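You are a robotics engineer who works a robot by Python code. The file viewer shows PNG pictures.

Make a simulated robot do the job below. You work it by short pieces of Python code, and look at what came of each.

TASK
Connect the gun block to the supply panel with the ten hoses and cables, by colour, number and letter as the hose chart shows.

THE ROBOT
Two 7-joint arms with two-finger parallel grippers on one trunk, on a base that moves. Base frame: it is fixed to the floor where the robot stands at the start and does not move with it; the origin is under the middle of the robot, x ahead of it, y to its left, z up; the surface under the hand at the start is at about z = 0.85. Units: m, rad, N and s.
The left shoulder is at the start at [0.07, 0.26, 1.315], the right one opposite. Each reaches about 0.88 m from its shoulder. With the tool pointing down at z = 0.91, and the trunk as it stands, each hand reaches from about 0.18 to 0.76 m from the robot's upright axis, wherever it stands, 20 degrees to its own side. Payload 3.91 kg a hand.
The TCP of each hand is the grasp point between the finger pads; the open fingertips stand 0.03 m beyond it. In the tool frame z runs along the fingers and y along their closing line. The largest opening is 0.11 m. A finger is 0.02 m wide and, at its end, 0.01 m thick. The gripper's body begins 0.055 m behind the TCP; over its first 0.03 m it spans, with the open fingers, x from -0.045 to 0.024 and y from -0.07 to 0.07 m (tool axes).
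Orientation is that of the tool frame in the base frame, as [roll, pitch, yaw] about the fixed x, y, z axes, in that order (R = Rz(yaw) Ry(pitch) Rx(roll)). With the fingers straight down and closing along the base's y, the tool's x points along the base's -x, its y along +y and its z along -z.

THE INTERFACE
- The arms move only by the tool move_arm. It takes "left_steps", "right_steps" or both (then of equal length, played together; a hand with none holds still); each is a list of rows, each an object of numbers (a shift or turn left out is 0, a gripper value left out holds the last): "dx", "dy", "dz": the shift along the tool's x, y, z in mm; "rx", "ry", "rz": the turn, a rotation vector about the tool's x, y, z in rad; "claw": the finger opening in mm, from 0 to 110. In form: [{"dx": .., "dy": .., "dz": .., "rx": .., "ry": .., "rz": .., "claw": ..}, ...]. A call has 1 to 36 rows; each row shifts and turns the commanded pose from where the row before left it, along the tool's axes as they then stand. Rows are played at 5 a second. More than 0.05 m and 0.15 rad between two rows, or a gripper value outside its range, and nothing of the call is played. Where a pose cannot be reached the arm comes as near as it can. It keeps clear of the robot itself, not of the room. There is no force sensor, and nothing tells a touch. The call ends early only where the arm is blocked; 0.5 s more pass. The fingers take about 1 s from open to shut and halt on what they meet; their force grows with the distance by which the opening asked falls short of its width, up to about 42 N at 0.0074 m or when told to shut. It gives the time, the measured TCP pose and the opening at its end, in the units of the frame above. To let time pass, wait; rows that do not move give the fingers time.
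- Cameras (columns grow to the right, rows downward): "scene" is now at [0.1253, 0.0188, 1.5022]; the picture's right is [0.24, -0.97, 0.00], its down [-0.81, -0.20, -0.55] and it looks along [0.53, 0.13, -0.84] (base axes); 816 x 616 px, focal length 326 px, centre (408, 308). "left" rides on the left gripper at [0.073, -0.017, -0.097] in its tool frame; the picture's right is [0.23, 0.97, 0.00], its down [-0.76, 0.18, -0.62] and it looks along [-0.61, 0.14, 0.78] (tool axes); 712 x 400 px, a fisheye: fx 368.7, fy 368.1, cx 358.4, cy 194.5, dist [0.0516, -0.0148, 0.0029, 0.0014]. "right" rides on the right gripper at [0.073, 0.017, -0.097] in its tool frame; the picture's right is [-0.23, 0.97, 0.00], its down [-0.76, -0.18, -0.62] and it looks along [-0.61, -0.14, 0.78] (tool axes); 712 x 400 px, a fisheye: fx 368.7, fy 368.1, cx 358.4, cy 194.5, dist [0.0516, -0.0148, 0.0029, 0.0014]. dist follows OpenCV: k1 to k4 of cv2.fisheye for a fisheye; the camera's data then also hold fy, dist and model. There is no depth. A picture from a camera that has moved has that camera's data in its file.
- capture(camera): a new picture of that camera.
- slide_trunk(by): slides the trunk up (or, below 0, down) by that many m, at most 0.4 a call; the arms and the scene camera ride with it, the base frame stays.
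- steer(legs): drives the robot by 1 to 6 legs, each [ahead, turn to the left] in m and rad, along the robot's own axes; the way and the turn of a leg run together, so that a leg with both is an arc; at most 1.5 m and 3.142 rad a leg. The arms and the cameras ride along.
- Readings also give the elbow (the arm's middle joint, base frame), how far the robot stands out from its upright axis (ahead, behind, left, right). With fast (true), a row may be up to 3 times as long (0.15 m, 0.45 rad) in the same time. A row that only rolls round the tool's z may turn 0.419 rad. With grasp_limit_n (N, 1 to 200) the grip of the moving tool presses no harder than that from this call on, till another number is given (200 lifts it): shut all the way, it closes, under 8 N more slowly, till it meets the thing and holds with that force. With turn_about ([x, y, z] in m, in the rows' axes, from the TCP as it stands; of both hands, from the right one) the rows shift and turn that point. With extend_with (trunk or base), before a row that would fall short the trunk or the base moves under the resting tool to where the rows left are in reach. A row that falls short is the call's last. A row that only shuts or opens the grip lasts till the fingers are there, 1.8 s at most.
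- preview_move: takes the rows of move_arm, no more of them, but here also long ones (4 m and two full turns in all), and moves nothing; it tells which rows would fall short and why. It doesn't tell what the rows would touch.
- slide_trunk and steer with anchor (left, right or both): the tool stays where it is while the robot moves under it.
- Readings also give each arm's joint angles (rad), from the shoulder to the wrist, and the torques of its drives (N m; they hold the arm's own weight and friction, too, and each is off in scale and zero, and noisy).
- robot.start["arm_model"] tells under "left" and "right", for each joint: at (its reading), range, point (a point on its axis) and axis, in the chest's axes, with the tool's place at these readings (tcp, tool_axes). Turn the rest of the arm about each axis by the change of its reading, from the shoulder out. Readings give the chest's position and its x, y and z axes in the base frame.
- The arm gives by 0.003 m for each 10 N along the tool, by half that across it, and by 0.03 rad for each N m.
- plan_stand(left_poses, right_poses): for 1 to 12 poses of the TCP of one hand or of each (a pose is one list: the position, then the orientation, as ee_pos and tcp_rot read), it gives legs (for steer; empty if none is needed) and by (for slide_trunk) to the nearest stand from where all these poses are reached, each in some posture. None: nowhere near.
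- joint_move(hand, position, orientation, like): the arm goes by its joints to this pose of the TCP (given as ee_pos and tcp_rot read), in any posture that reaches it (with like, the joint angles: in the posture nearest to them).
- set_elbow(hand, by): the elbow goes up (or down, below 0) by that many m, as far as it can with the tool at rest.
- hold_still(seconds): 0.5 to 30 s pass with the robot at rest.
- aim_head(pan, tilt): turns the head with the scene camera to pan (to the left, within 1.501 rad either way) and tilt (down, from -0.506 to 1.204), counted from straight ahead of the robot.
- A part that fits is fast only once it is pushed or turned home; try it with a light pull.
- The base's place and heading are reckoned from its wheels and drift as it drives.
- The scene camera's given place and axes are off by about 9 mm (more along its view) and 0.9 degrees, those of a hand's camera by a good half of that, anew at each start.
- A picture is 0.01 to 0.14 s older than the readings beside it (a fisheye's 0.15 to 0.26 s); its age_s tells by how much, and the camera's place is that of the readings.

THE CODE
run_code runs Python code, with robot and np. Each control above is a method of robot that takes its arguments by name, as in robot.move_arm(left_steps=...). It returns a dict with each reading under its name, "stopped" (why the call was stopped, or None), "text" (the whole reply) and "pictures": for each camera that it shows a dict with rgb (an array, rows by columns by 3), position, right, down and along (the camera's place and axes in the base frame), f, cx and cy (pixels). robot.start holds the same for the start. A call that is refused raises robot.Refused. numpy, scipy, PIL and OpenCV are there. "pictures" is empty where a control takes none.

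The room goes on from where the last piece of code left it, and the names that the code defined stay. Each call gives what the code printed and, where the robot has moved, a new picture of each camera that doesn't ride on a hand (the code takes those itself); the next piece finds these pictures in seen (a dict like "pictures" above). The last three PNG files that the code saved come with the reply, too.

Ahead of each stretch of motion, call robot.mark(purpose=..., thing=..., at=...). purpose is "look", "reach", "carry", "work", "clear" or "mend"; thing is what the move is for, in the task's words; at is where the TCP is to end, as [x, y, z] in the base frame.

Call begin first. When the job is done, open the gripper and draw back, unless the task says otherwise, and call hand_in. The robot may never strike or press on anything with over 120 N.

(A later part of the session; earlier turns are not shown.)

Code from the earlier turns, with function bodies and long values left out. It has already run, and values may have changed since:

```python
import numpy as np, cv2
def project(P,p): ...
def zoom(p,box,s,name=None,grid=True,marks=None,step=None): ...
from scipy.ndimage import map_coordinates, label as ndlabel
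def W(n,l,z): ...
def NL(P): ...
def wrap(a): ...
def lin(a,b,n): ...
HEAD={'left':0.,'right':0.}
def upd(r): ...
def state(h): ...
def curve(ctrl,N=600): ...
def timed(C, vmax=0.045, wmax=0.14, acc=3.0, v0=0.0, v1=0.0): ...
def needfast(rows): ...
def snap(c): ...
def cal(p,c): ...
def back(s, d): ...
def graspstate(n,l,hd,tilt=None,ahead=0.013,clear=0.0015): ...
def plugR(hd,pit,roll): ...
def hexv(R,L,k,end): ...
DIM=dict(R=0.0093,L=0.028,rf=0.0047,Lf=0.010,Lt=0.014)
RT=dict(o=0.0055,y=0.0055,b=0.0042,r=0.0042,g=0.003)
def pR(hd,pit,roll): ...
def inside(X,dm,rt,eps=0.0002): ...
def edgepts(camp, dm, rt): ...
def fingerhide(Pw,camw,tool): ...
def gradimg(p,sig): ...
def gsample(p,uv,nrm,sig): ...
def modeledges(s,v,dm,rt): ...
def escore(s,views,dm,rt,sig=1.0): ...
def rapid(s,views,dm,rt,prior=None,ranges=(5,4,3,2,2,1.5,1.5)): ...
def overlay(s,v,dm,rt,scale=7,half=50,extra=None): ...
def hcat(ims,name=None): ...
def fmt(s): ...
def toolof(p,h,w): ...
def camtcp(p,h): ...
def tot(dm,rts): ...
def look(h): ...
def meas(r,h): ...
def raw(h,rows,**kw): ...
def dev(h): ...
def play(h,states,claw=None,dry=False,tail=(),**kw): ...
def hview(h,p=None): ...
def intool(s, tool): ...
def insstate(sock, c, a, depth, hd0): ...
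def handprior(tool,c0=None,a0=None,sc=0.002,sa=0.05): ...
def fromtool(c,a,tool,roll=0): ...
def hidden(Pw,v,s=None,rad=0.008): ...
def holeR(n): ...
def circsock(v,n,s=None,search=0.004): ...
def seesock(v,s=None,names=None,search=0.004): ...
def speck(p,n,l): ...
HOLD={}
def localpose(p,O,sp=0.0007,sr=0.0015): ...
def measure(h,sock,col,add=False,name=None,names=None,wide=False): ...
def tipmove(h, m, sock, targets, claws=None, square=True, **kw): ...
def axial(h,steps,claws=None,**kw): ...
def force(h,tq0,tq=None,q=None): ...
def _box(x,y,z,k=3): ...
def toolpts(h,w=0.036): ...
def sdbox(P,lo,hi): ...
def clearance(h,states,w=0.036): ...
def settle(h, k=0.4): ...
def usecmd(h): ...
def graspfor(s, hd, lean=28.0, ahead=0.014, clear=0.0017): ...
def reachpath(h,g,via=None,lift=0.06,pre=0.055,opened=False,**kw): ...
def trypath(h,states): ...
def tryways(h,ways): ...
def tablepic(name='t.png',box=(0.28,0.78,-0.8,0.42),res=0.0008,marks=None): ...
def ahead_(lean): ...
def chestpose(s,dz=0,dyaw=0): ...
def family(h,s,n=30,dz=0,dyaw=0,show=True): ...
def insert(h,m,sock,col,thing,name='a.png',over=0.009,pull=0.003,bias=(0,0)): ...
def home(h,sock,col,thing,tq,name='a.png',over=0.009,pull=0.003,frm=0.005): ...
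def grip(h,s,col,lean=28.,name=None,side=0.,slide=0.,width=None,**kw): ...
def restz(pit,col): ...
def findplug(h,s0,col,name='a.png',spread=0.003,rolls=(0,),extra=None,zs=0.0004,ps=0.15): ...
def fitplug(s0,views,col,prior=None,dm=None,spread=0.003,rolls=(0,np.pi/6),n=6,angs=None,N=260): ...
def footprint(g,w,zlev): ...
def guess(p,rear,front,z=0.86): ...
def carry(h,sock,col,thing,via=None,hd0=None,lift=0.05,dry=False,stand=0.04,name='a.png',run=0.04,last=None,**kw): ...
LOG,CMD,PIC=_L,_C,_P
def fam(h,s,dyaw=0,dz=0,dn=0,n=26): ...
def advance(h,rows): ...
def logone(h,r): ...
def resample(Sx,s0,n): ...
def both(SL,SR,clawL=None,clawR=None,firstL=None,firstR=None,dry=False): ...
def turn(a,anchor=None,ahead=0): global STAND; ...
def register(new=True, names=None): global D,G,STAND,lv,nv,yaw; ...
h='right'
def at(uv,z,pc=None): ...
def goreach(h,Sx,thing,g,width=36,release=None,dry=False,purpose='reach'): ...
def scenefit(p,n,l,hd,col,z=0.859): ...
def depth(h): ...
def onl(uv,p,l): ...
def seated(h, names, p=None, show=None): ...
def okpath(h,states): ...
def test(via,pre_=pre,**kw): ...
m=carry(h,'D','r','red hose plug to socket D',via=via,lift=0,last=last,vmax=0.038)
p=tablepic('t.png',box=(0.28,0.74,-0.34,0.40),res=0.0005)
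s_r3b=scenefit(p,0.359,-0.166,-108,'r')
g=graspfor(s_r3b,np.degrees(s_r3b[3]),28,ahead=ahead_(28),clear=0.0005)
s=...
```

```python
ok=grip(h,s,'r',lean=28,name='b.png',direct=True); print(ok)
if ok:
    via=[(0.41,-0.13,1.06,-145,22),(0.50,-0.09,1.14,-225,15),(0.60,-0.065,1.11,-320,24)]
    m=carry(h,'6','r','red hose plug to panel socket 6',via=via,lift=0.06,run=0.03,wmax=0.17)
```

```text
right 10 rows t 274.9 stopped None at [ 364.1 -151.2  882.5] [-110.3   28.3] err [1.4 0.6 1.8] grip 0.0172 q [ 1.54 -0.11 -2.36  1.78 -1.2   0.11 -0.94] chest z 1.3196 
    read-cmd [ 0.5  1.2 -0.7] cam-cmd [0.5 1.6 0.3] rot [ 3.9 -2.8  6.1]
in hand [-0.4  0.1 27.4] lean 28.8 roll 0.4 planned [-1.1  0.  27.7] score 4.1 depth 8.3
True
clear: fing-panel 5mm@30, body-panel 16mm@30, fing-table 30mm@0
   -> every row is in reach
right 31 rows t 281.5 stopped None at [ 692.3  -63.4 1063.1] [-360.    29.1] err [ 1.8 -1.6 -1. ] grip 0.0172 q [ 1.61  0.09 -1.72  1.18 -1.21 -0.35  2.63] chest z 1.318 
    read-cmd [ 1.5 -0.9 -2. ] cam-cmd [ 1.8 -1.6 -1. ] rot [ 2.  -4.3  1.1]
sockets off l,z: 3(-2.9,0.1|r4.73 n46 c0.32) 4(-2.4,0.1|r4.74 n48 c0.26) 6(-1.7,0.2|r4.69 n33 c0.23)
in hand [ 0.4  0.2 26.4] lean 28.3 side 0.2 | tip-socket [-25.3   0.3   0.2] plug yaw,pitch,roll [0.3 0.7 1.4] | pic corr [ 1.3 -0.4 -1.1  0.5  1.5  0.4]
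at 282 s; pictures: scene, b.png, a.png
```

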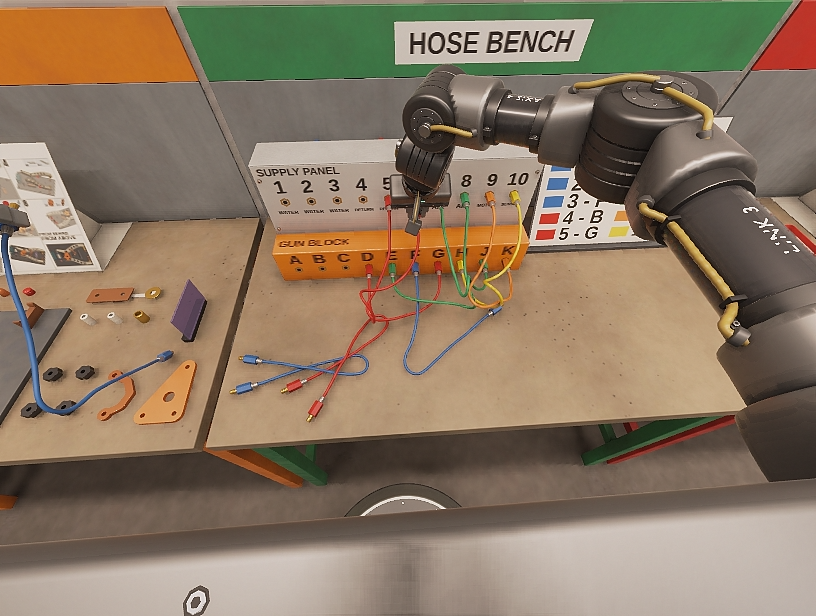

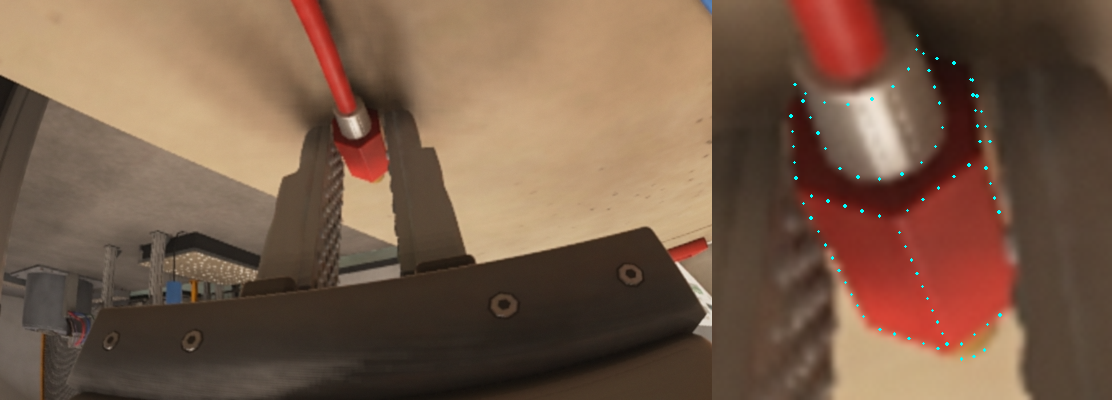

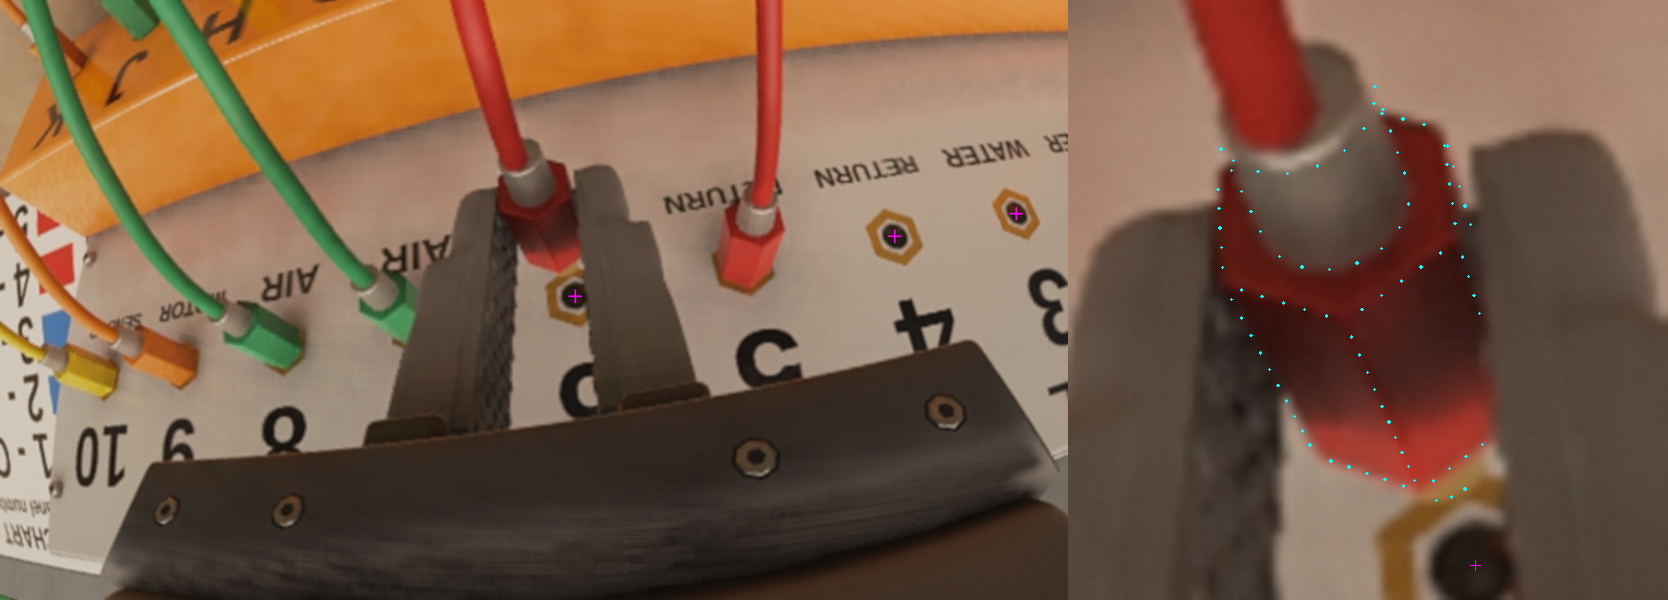

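```python
ok,m3=insert(h,m,'6','r','the red plug',pull=0.0038,bias=(0.0,0.0002))
```

```text
t 283.1 stopped None read-cmd [-1.5  0.1 -0.9] cam-cmd [ 0.  -1.2  0.8] rot [0.8 7.1 0.4] tq [19.25, 0.98, 5.04, -2.18, 1.21, -1.28, -0.05]
sockets off l,z: 4(-2.6,1.5|r4.75 n48 c0.30)
in hand [ 0.8  0.1 25.6] lean 28.1 side 0.0 | tip-socket [ 2.5 -0.5  0.6] plug yaw,pitch,roll [-0.2 -0.4  1.3] | pic corr [ 1.  -1.3 -1.1  0.8  1.1 -0.4]
  entered: force [ 4.4 -0.2 -0.6]
t 284.3 stopped None read-cmd [-7.  -0.1  0.5] cam-cmd [-6.9  1.  -0.8] rot [ 2.4 24.4 -2.1] tq [22.67, 3.81, 4.72, -6.99, 4.63, -4.43, -0.1] grip 0.0172
sockets off l,z: 4(-0.4,-0.9|r4.78 n48 c0.30)
in hand [ 0.2  0.2 26.4] lean 27.3 side -0.0 | tip-socket [15.6  0.7 -0.2] plug yaw,pitch,roll [-0.2 -0.5  0.7] | pic corr [ 0.5  0.6 -0.3 -0.3  0.4  0.4]
  pressed: force [25.9 -0.8 -2.9]
t 285.2 stopped None read-cmd [ 4.6 -1.6 -0.5] cam-cmd [ 5.  -1.1 -0.6] rot [ 0.7 -0.6  3.5] tq [16.64, -0.01, 5.68, 0.42, 0.03, 0.46, -0.03] grip 0.0172
sockets off l,z: 4(-2.6,0.2|r4.78 n48 c0.29)
in hand [ 0.6  0.2 25.6] lean 27.3 side -0.1 | tip-socket [13.4 -0.2  0.8] plug yaw,pitch,roll [-0.5  0.8  1.7] | pic corr [ 1.3 -0.3 -1.3  0.3  1.2 -0. ]
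  pulled: force [-5.3  1.2 -0.6]
HOLDS
at 285 s; pictures: scene, a.png
```

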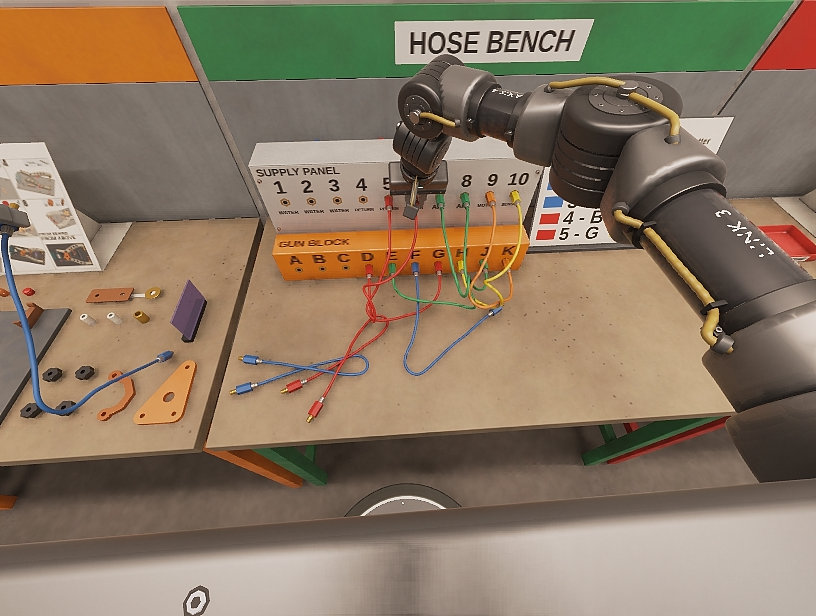

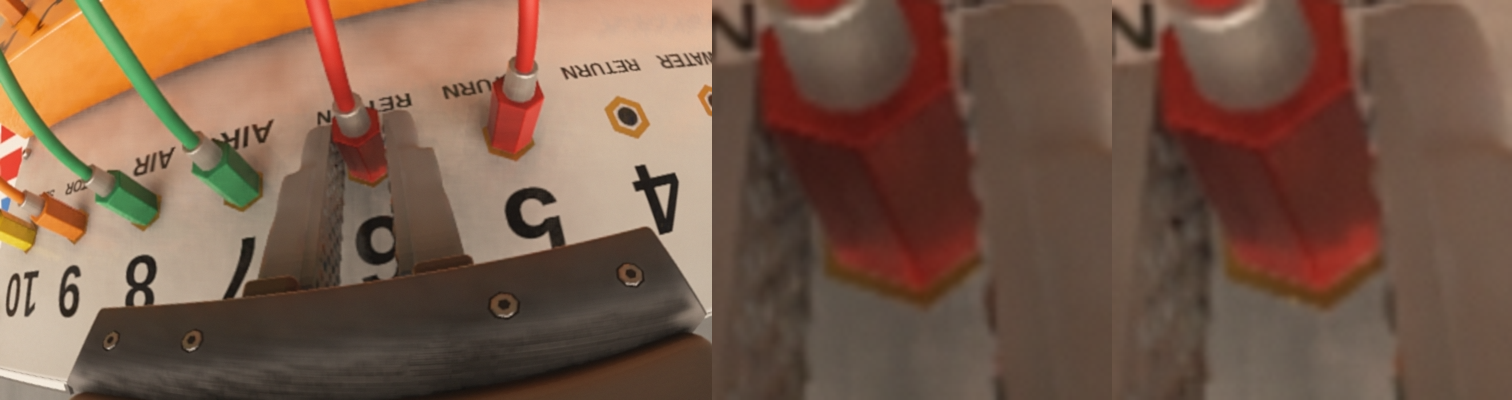

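```python
p=tablepic('t.png',box=(0.28,0.74,-0.34,0.40),res=0.0005)
zoom(p,(330,250,530,390),6,'a.png',grid=False)
```

```text
at 285 s; pictures: t.png, a.png
```

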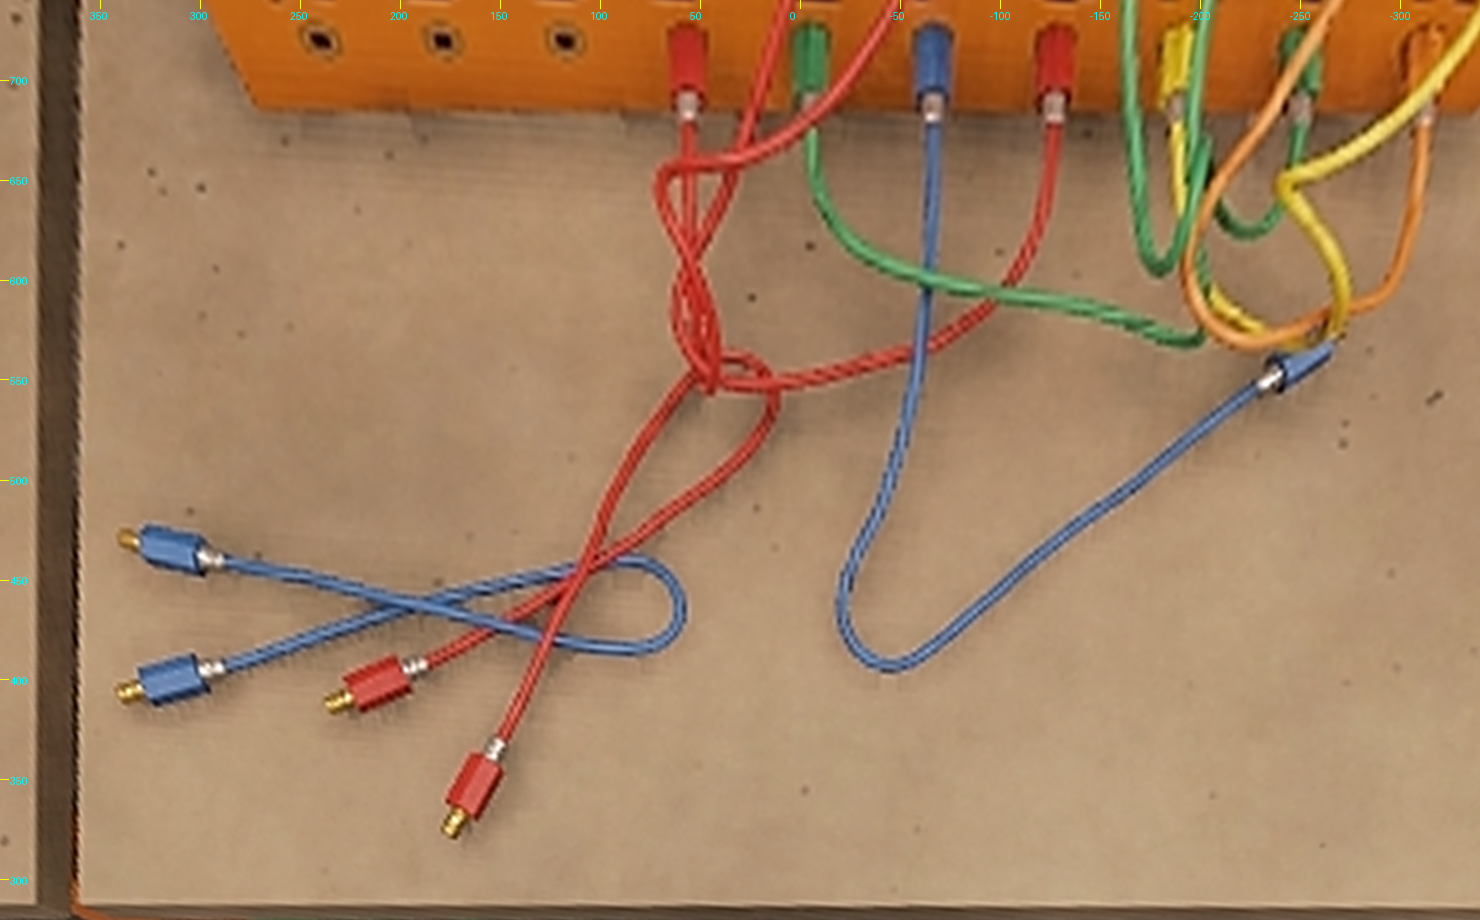

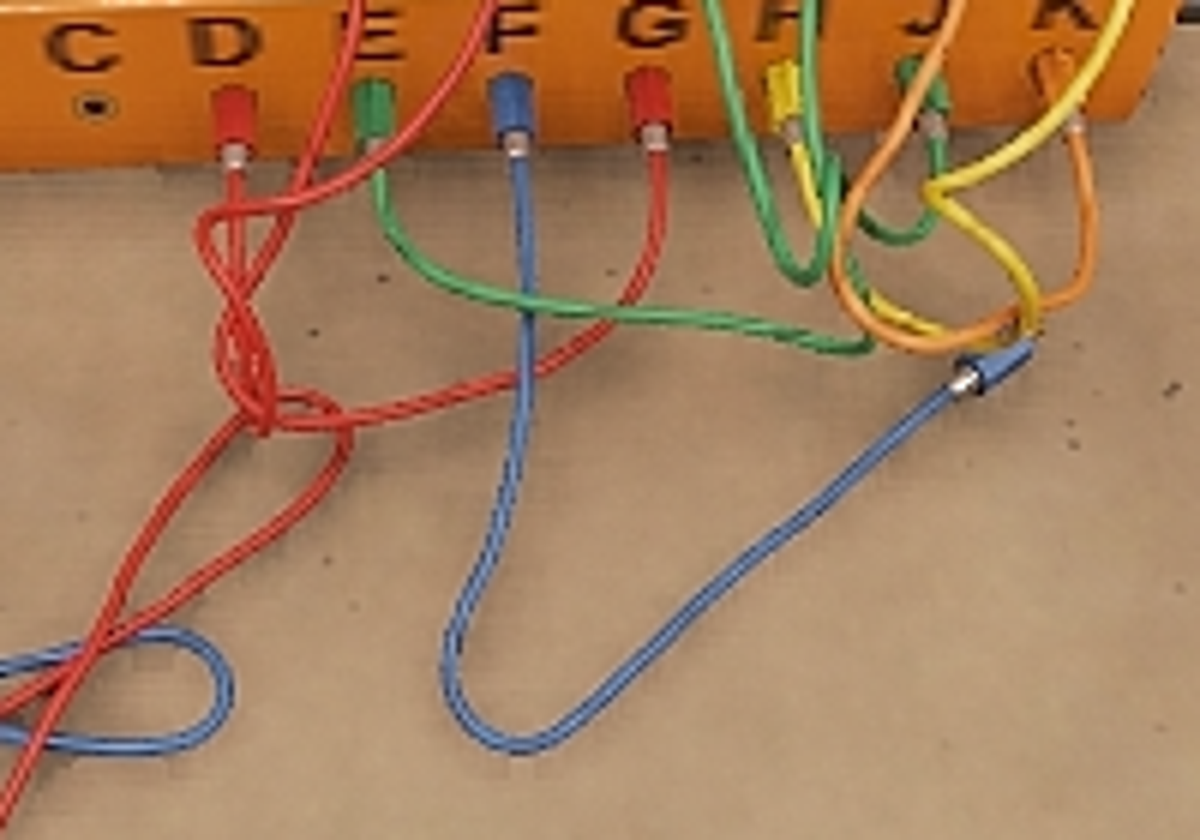

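```python
for n_,l_,hd in [(0.445,-0.10,-35),(0.445,-0.07,-35),(0.42,-0.12,-45),(0.385,-0.13,-70),(0.565,-0.252,-50),(0.42,-0.16,-30)]:
    g=graspfor(np.array([n_,l_,0.858,np.radians(hd),0,0]),hd,28,ahead=0.014,clear=0.0005); print(n_,l_,hd,fam('left',g))
for hd in (-385,-390,-400,-411):
    g=np.array([0.475,-0.14,0.881,hd,8.]); e_=np.array([0.335,-0.015,0.886,hd,8.])
    print(hd); tryways('right',[(0.60,-0.10,1.12,-365,22),back(g,0.08),g,e_])
g=np.array([0.475,-0.14,0.881,-231,-8.]); e_=np.array([0.335,-0.015,0.886,-245,-8.]); tryways('right',[(0.56,-0.10,1.12,-320,15),back(g,0.08),g,e_])
```

```text
0.445 -0.1 -35 n10 marg 0.31 [ 1.2 -0.1 -1.9  1.7 -1.  -0.8  2.5]
0.445 -0.07 -35 n6 marg 0.39 [ 1.2  0.  -1.8  1.7 -1.1 -0.8  2.5]
0.42 -0.12 -45 n11 marg 0.35 [ 1.1 -0.1 -1.7  1.7 -1.1 -0.8  2.3]
0.385 -0.13 -70 n10 marg 0.41 [ 1.1  0.  -1.7  1.7 -1.  -0.7  1.7]
0.565 -0.252 -50 -
0.42 -0.16 -30 n11 marg 0.25 [ 0.4 -0.2 -1.1  1.6 -0.4 -1.5  1. ]
-385
   -> (row 9: joint 5, 7 at its end (1 is at the shoulder); short by 0.007 m and 0.0 rad; another posture of the arm reaches the last pose; with extend_with the robot looks for a place from which the rows a n rows 17
-390
   -> (row 9: joint 5, 7 at its end (1 is at the shoulder); short by 0.007 m and 0.0 rad; another posture of the arm reaches the last pose; with extend_with the robot looks for a place from which the rows a n rows 17
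-400
   -> (row 9: joint 5, 7 at its end (1 is at the shoulder); short by 0.007 m and 0.0 rad; another posture of the arm reaches the last pose; with extend_with the robot looks for a place from which the rows a n rows 17
-411
   -> (row 9: joint 5, 7 at its end (1 is at the shoulder); short by 0.007 m and 0.0 rad; another posture of the arm reaches the last pose; with extend_with the robot looks for a place from which the rows a n rows 17
   -> every row is in reach
at 285 s; pictures: scene
```

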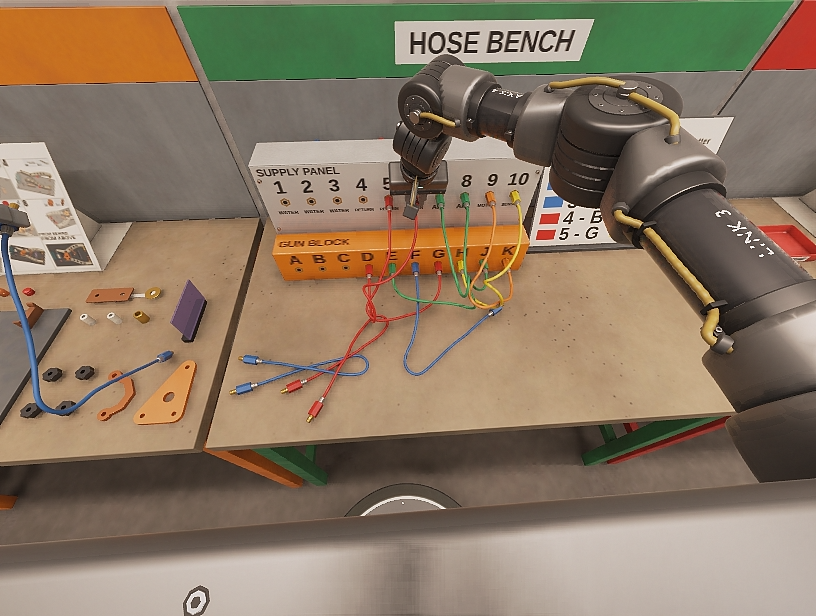

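```python
def hosepts(p,pts,z=0.853,half=0.012):
    # centre of a blue hose across given (n,l,heading) stations
    out=[]
    for n_,l_,hd in pts:
        t=np.arange(-half,half,0.0002); d=np.array([-np.sin(np.radians(hd)),np.cos(np.radians(hd))])
        P=np.array([W(n_+d[0]*x,l_+d[1]*x,z) for x in t]); uv=project(P,p); im=p['rgb'].astype(float)
        b=map_coordinates(im[...,2]-im[...,0],[uv[:,1],uv[:,0]],order=1); w=np.clip(b-(np.median(b)+b.max())/2,0,None); x=(w*t).sum()/w.sum()
        out.append((n_+d[0]*x,l_+d[1]*x))
    return np.array(out)
H=hosepts(p,[(0.448,-0.107,-51),(0.46,-0.122,-51),(0.472,-0.137,-51)]); print(H.round(4)); hd=np.degrees(np.arctan2(*(H[0]-H[2])[::-1])); print(hd)
def pinchstate(n_,l_,hd,tilt=-10.,clear=0.0002):
    t=np.radians(tilt); a_=np.radians(hd); off=0.03*np.sin(t)
    return np.array([n_-off*np.cos(a_),l_-off*np.sin(a_),0.8497+clear+0.03*np.cos(t)+0.01*abs(np.sin(t)),hd,tilt])
g=pinchstate(*H[1],hd-360)
Sx=reachpath(h,g,via=[(0.58,-0.08,1.14,-325,18),(0.45,-0.10,1.08,-255,-3)],lift=0.045,pre=0.04)
print(Sx.round(3)); e_=np.array([0.367,0.0,0.895,-265,-10.])
print(okpath(h,list(Sx)+[g]+lin(g,e_,6)))
goreach(h,Sx,'blue hose at F (to draw its plug out from under the loops)',g,width=26,release=26,dry=True)
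```

```text
[[ 0.4512 -0.1044]
 [ 0.4639 -0.1188]
 [ 0.476  -0.1338]]
130.07137902273178
[[   0.723   -0.062    1.071 -360.052   28.093]
 [   0.709   -0.063    1.087 -358.331   27.598]
 [   0.681   -0.066    1.106 -352.669   25.967]
 [   0.653   -0.07     1.119 -345.3     23.845]
 [   0.627   -0.073    1.126 -337.93    21.717]
 [   0.605   -0.077    1.128 -330.567   19.566]
 [   0.586   -0.079    1.128 -323.209   17.399]
 [   0.568   -0.082    1.127 -315.854   15.22 ]
 [   0.552   -0.084    1.123 -308.501   13.033]
 [   0.537   -0.087    1.119 -301.151   10.839]
 [   0.522   -0.089    1.113 -293.802    8.64 ]
 [   0.508   -0.091    1.107 -286.454    6.437]
 [   0.495   -0.093    1.099 -279.105    4.238]
 [   0.483   -0.095    1.091 -271.753    2.048]
 [   0.472   -0.097    1.08  -264.399   -0.134]
 [   0.462   -0.099    1.067 -257.041   -2.301]
 [   0.454   -0.1      1.05  -249.676   -4.446]
 [   0.45    -0.101    1.024 -242.298   -6.546]
 [   0.451   -0.103    0.986 -235.022   -8.578]
 [   0.453   -0.106    0.95  -231.033   -9.692]
 [   0.455   -0.108    0.929 -230.013   -9.977]
 [   0.456   -0.11     0.921 -229.929  -10.   ]]
(True, '')
clear: fing-table 0mm@22, fing-plug6 3mm@0, fing-panel 12mm@0
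23 rows every row is in reach
at 285 s; pictures: scene
```

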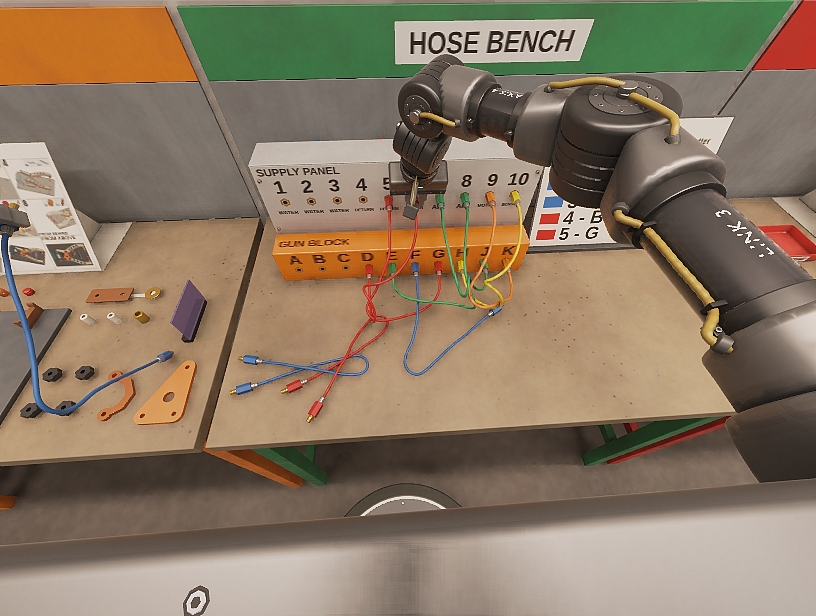

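```python
goreach(h,Sx,'blue hose at F (to draw its plug out from under the loops)',g,width=26,release=26)
v=hview(h); H2=hosepts(v['p'],[(0.451,-0.104,-50),(0.464,-0.119,-50),(0.476,-0.134,-50)],half=0.008); print(H2.round(4))
zoom(PIC[h],(0,0,712,400),2,'a.png',grid=False,marks=[project(W(*q,0.853),v['p'])[0] for q in H])
```

```text
clear: fing-table 0mm@22, fing-plug6 3mm@0, fing-panel 12mm@0
23 rows t 290.5 stopped None read-cmd [ 0.3 -0.3  1.1] cam-cmd [1.1 0.9 0.9] rot [-0.3 -0.2  2.4] q [ 1.6   0.09 -2.15  1.83 -1.15 -0.2   1.02] chest z 1.3181
[[ 0.4513 -0.1037]
 [ 0.4644 -0.1187]
 [ 0.4763 -0.1338]]
at 291 s; pictures: scene, a.png
```

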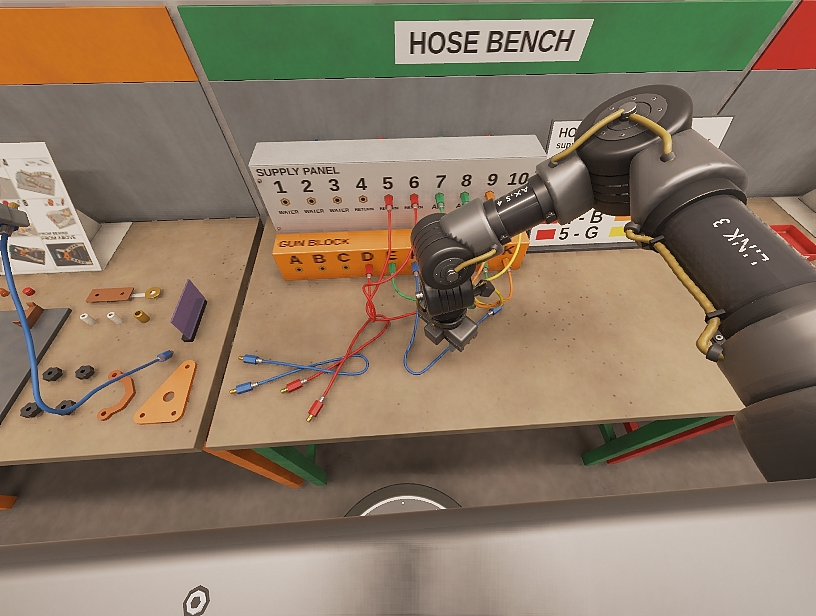

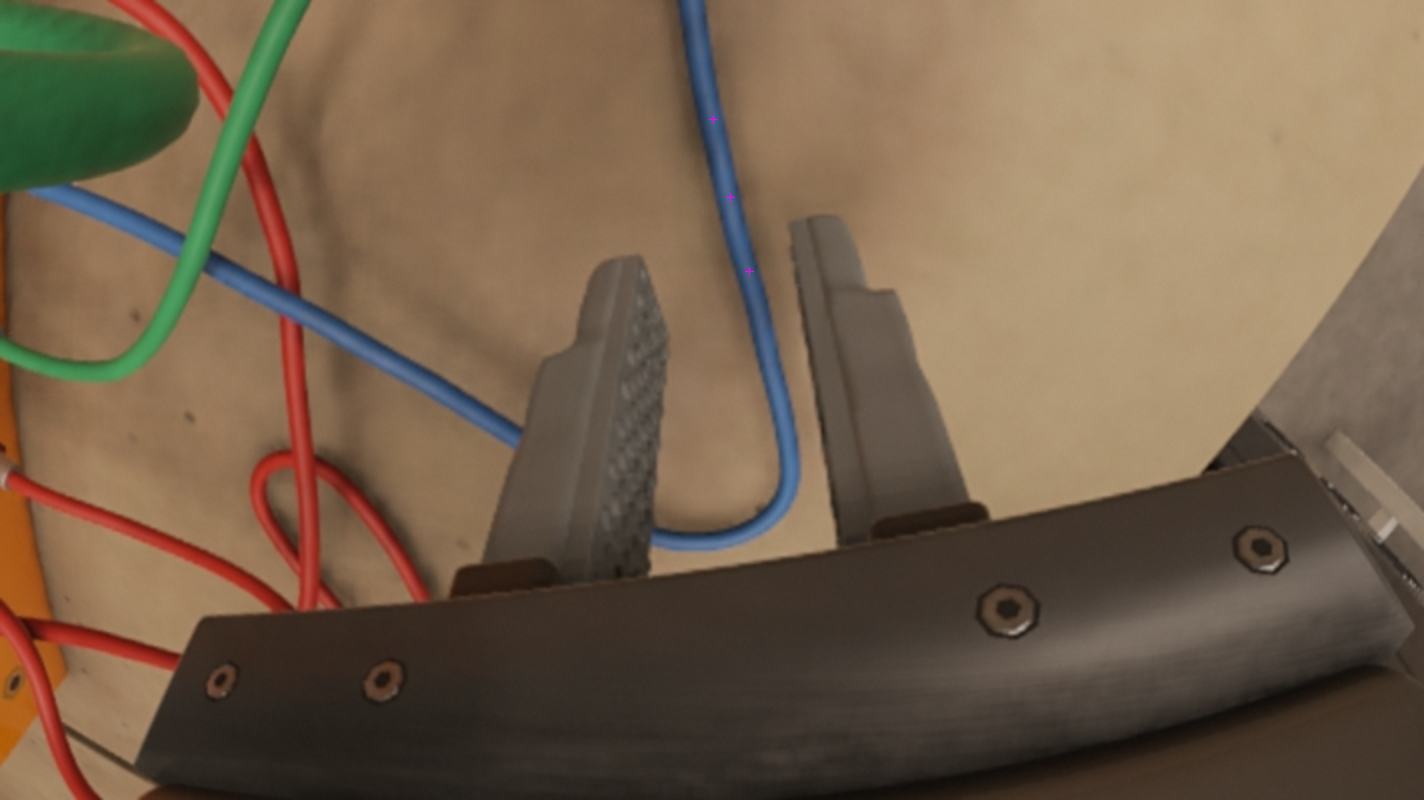

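```python
usecmd(h); s0=state(h)
g=pinchstate(0.4580,-0.1112,-238,-10,clear=0.0000)
Sx=timed(curve([s0,back(g,0.025),g]),vmax=0.012,acc=2)
r=play(h,Sx,tail=[{'dz':0},{'claw':0}],grasp_limit_n=20)
zoom(PIC[h],(0,0,712,400),2,'a.png',grid=False)
```

```text
right 8 rows t 294.1 stopped None at [ 455.4 -106.   880.7] [-238.   -10.1] err [ 0.1  0.8 -0.3] grip 0.0056 q [ 1.51  0.07 -2.17  1.72 -1.14 -0.23  1.1 ] chest z 1.3181 
    read-cmd [ 0.1 -0.3  1.1] cam-cmd [ 0.1  0.8 -0.3] rot [-0.9  1.9 -1. ]
at 294 s; pictures: scene, a.png
```

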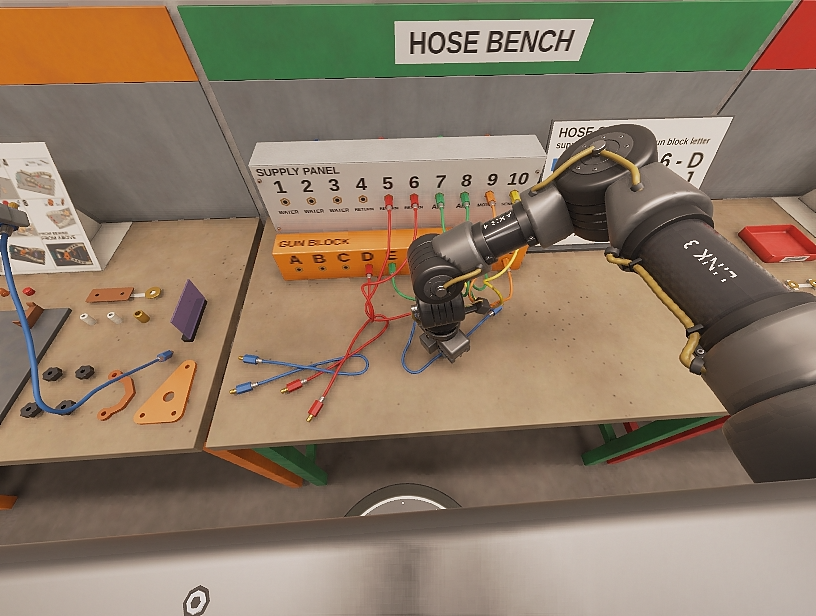

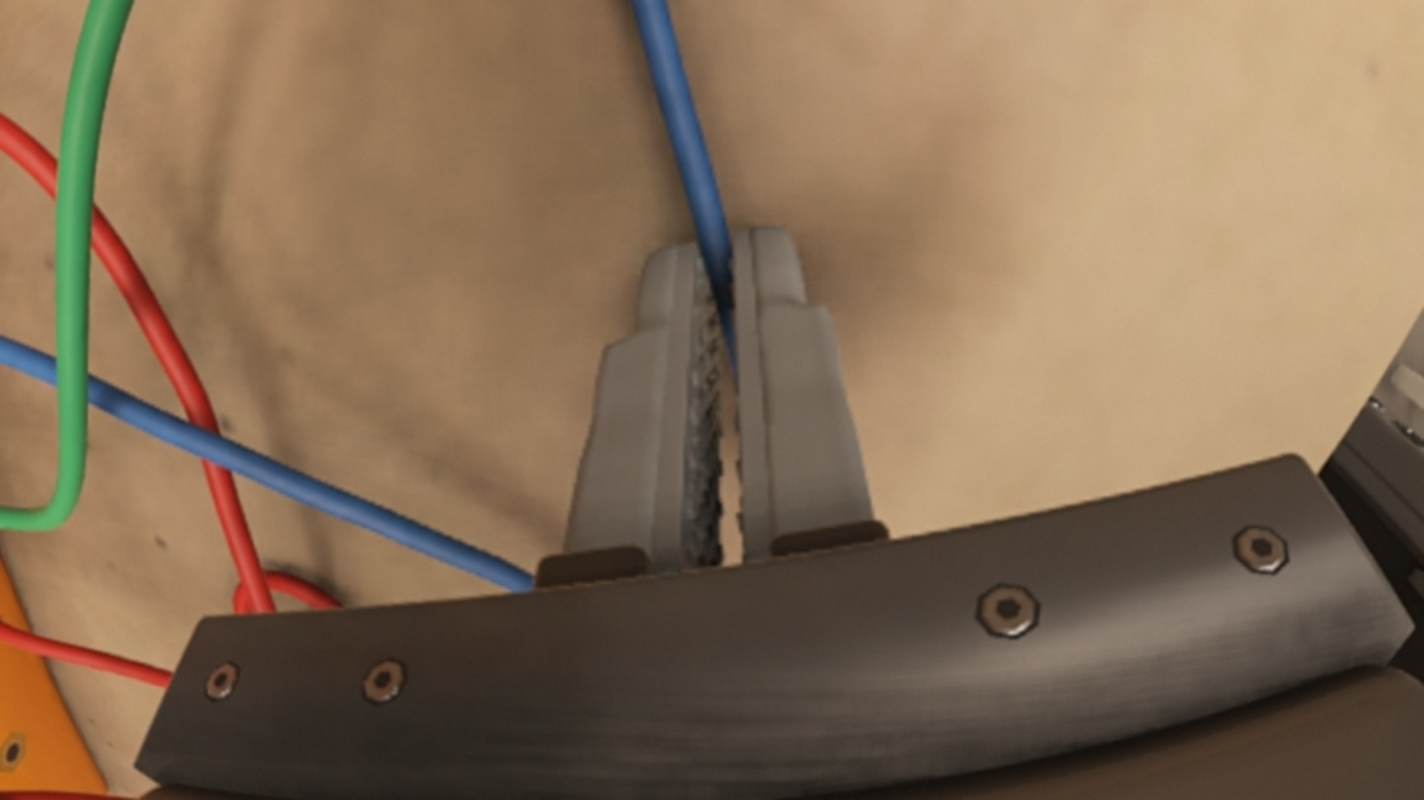

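```python
usecmd(h); s0=state(h)
e_=np.array([0.368,-0.012,0.884,-272,-10.])
Sx=timed(curve([s0,np.array([0.43,-0.095,0.893,-245,-10.]),np.array([0.365,-0.07,0.893,-265,-10.]),e_]),vmax=0.02,wmax=0.1)
robot.mark(purpose='work',thing='draw the blue hose of socket F out from under the finished loops',at=W(*e_[:3]).tolist())
r=play(h,Sx); settle(h)
p=tablepic('t.png',box=(0.28,0.74,-0.34,0.40),res=0.0006)
```

```text
right 11 rows t 296.6 stopped None at [366.5 -11.2 885.1] [-272.    -9.7] err [-1.5  0.8  1.1] grip 0.0056 q [ 1.46 -0.19 -2.09  1.72 -1.25 -0.12  1.95] chest z 1.3159 
    read-cmd [-0.3  0.8  0.5] cam-cmd [-1.5  0.8  1.1] rot [-0.5 -5.   0. ]
at 297 s; pictures: scene, t.png
```

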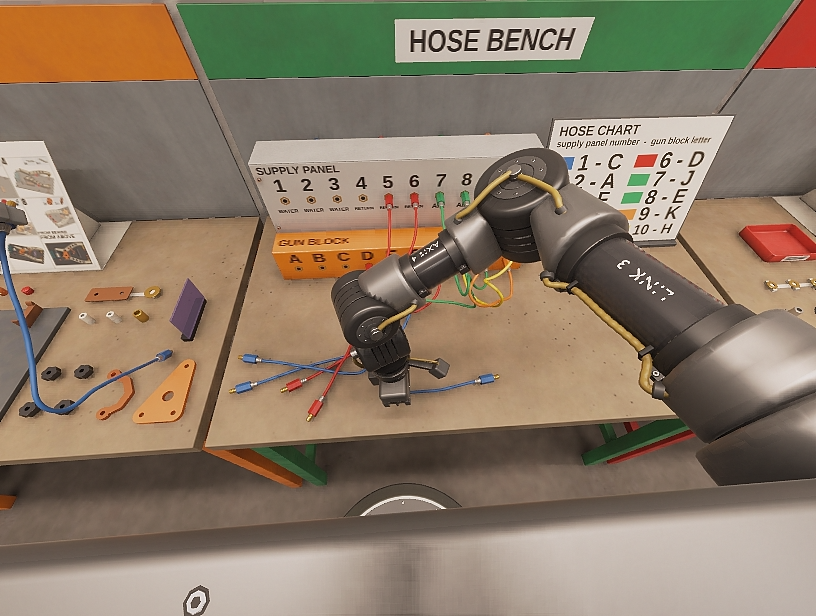

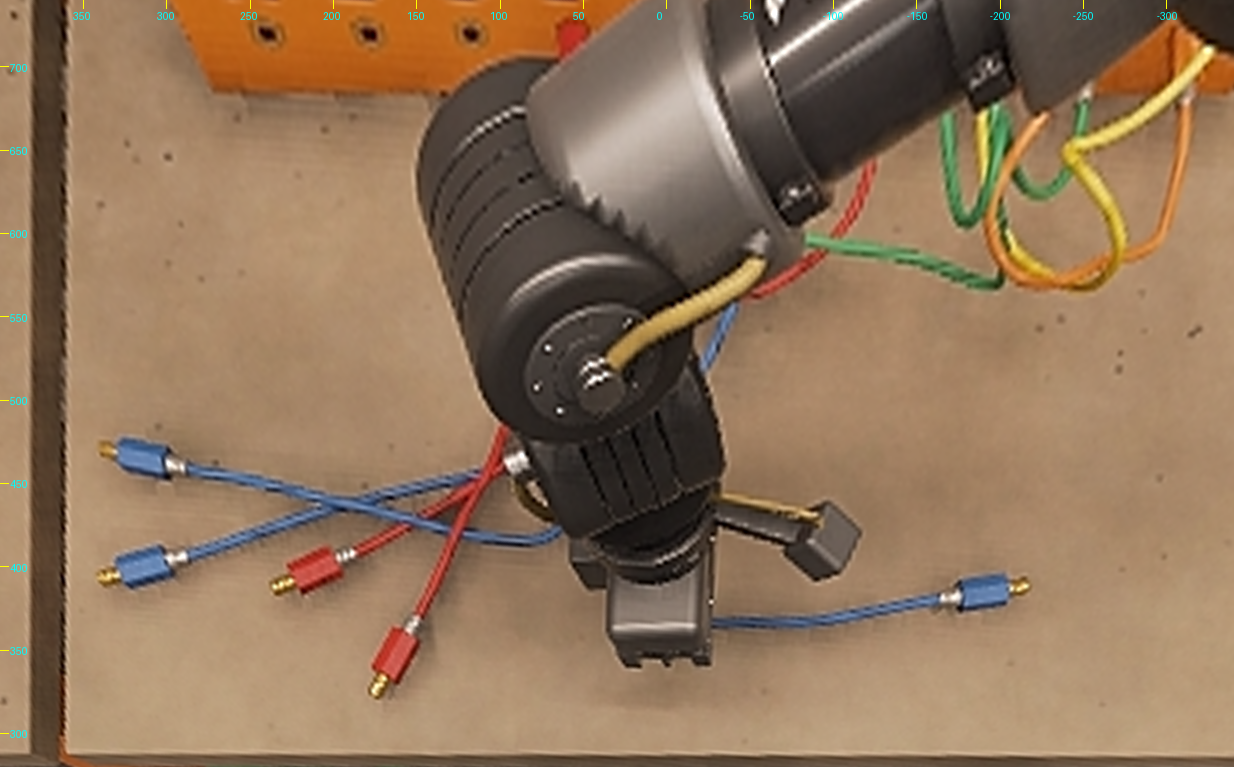

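```python
for n_,l_,hd in [(0.385,-0.19,-80),(0.40,-0.22,-75),(0.43,-0.23,-65)]:
    g=graspfor(np.array([n_,l_,0.858,np.radians(hd),0,0]),hd,28,ahead=0.014,clear=0.0005); print(n_,l_,hd,fam('left',g))
usecmd('left'); print(state('left'),HEAD)
look('left'); pl=PIC['left']; v=hview('left')
c,a,roll=HOLD['left']; s_,C_=rapid(fromtool(c,a,v['tool'],roll),[v],DIM,RT['b'],handprior(v['tool'],c,a)); c2,a2=intool(s_,v['tool']); print(c2,np.degrees(np.arctan2(a2[2],-a2[0])),np.degrees(s_[5]))
pc=cal(snap('scene'),'scene')
hcat([zoom(pc,(0,180,260,460),3,grid=False),overlay(s_,v,DIM,RT['b'],5,60)],'a.png')
```

```text
0.385 -0.19 -80 n17 marg 0.29 [ 0.9 -0.1 -1.5  1.5 -1.1 -0.6  1.4]
0.4 -0.22 -75 n11 marg 0.18 [ 0.7 -0.2 -1.2  1.3 -1.1 -0.9  1.1]
0.43 -0.23 -65 n11 marg 0.16 [ 0.9 -0.2 -1.3  1.2 -1.  -0.8  1.4]
[ 0.496   0.505   1.2296 12.2947 38.1972] {'left': np.float64(12.0), 'right': np.float64(-272.0)}
[-0.0013 -0.0001  0.0255] 28.375588053334837 19.039093031275133
at 297 s; pictures: a.png
```

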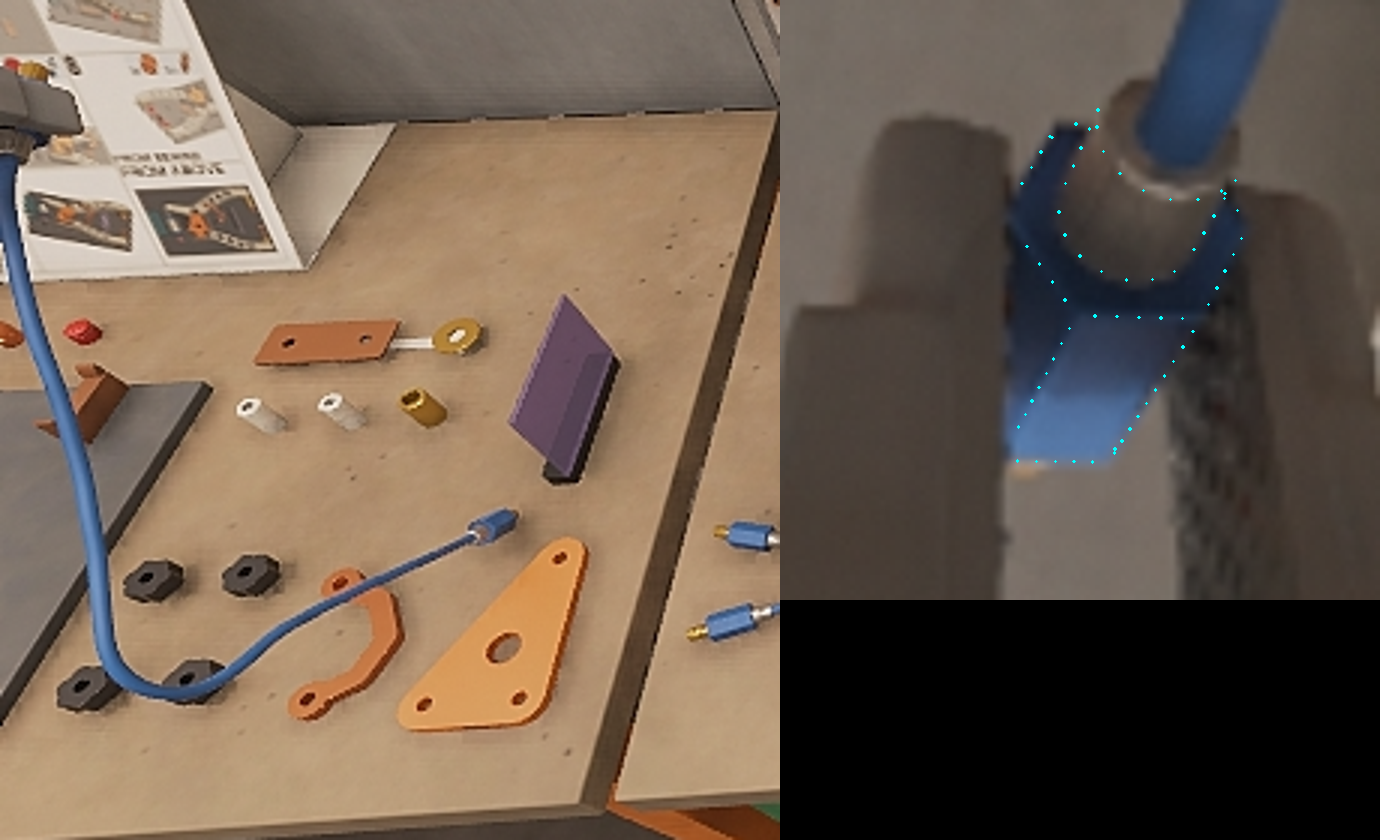

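```python
HOLD['left']=(c2,a2,s_[5])
usecmd('left'); usecmd('right'); sl=state('left'); sr=state('right')
SL=timed(curve([sl,np.array([0.522,0.495,1.33,8,42.]),np.array([0.51,0.48,1.45,0,46.]),np.array([0.465,0.35,1.45,-8,46.])]),vmax=0.022)
SR=timed(curve([sr,sr+np.r_[0,0,0.08,0,0],np.array([0.40,-0.20,1.08,-278,8.]),np.array([0.44,-0.48,1.10,-285,18.])]),vmax=0.04)
print(len(SL),len(SR)); clearance('right',SR,0.024)
if both(SL,SR,clawR=24,firstR=24,dry=True):
    robot.mark(purpose='carry',thing='blue hose plug to socket C (the right hand lets go and draws back)',at=W(*SL[-1][:3]).tolist())
    both(SL,SR,clawR=24,firstR=24)
```

```text
18 17
clear: fing-table 11mm@0, body-table 89mm@0, cam-table 140mm@0
19 every row is in reach
left read-cmd [ 0.8 -0.7 -0.8] cam-cmd [-0.1 -0.7  0.7] rot [-1.2 -2.3 -0.3] [ 2.81  0.98 -1.91  2.11 -1.38  0.26  2.6 ]
right read-cmd [-1.8  0.2 -0.7] cam-cmd [-0.1  0.2 -0.6] rot [ 1.2  0.5 -2. ] [ 2.04  1.32 -2.03  1.83 -1.31  0.34  0.8 ]
19 rows t 301.4 stopped None
at 302 s; pictures: scene
```

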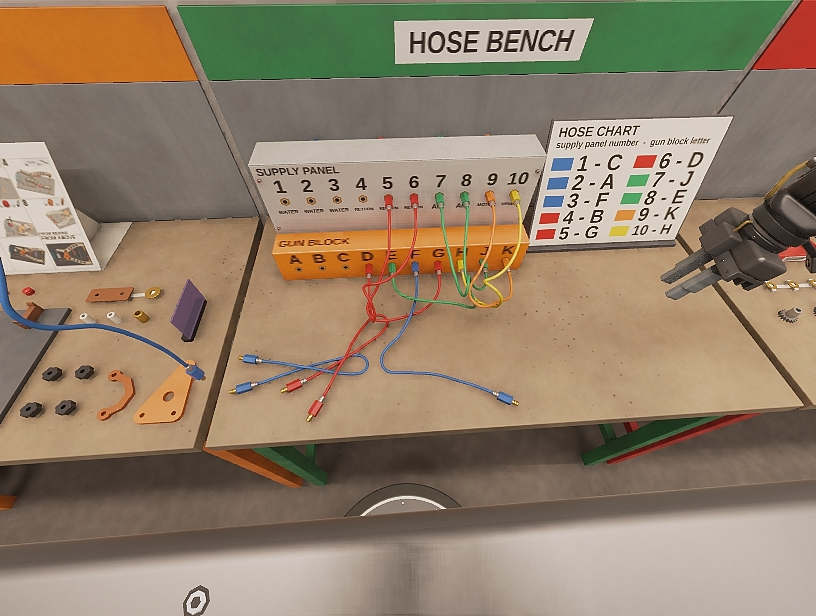

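```python
p=tablepic('t.png',box=(0.28,0.74,-0.34,0.40),res=0.0006)
h='left'
s_b3a=scenefit(p,0.342,-0.227,-118,'b')
g=graspfor(s_b3a,np.degrees(s_b3a[3]),28,ahead=0.014,clear=0.0005); print(fam('left',g))
last=[(-0.035,0.02,0.075),(-0.003,0.008,0.025)]
for via in [[(0.47,0.10,1.42,-20,46),(0.49,-0.12,1.36,-35,44),(0.49,-0.02,1.18,-20,34),(0.53,0.12,1.06,-5,30)],
            [(0.48,0.10,1.42,-30,46),(0.49,-0.12,1.36,-45,44),(0.49,-0.02,1.18,-30,32),(0.53,0.12,1.06,-10,28)]]:
    Sx=carry(h,'C','b','blue hose plug to socket C',via=via,lift=0,last=last,dry=True,vmax=0.038)
```

```text
[ 340.9 -227.3  859. ] [-120.5    0.6   -0.8]
n9 marg 0.12 [ 1.1 -0.3 -1.6  1.2 -1.1 -0.1  0.8]
clear: fing-block 5mm@28, fing-plugD 31mm@28, fing-table 34mm@27
   -> (row 9: joint 5, 7 at its end (1 is at the shoulder); short by 0.02 m and 0.017 rad; another posture of the arm reaches the last pose; with extend_with the robot looks for a place from which the rows  n rows 5
29 rows
clear: fing-block 5mm@28, fing-plugD 31mm@28, fing-table 34mm@27
   -> (row 21: joint 5, 7 at its end (1 is at the shoulder); short by 0.037 m and 0.07 rad; another posture of the arm reaches the last pose; with extend_with the robot looks for a place from which the rows n rows 1
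29 rows
at 305 s; pictures: scene, t.png
```

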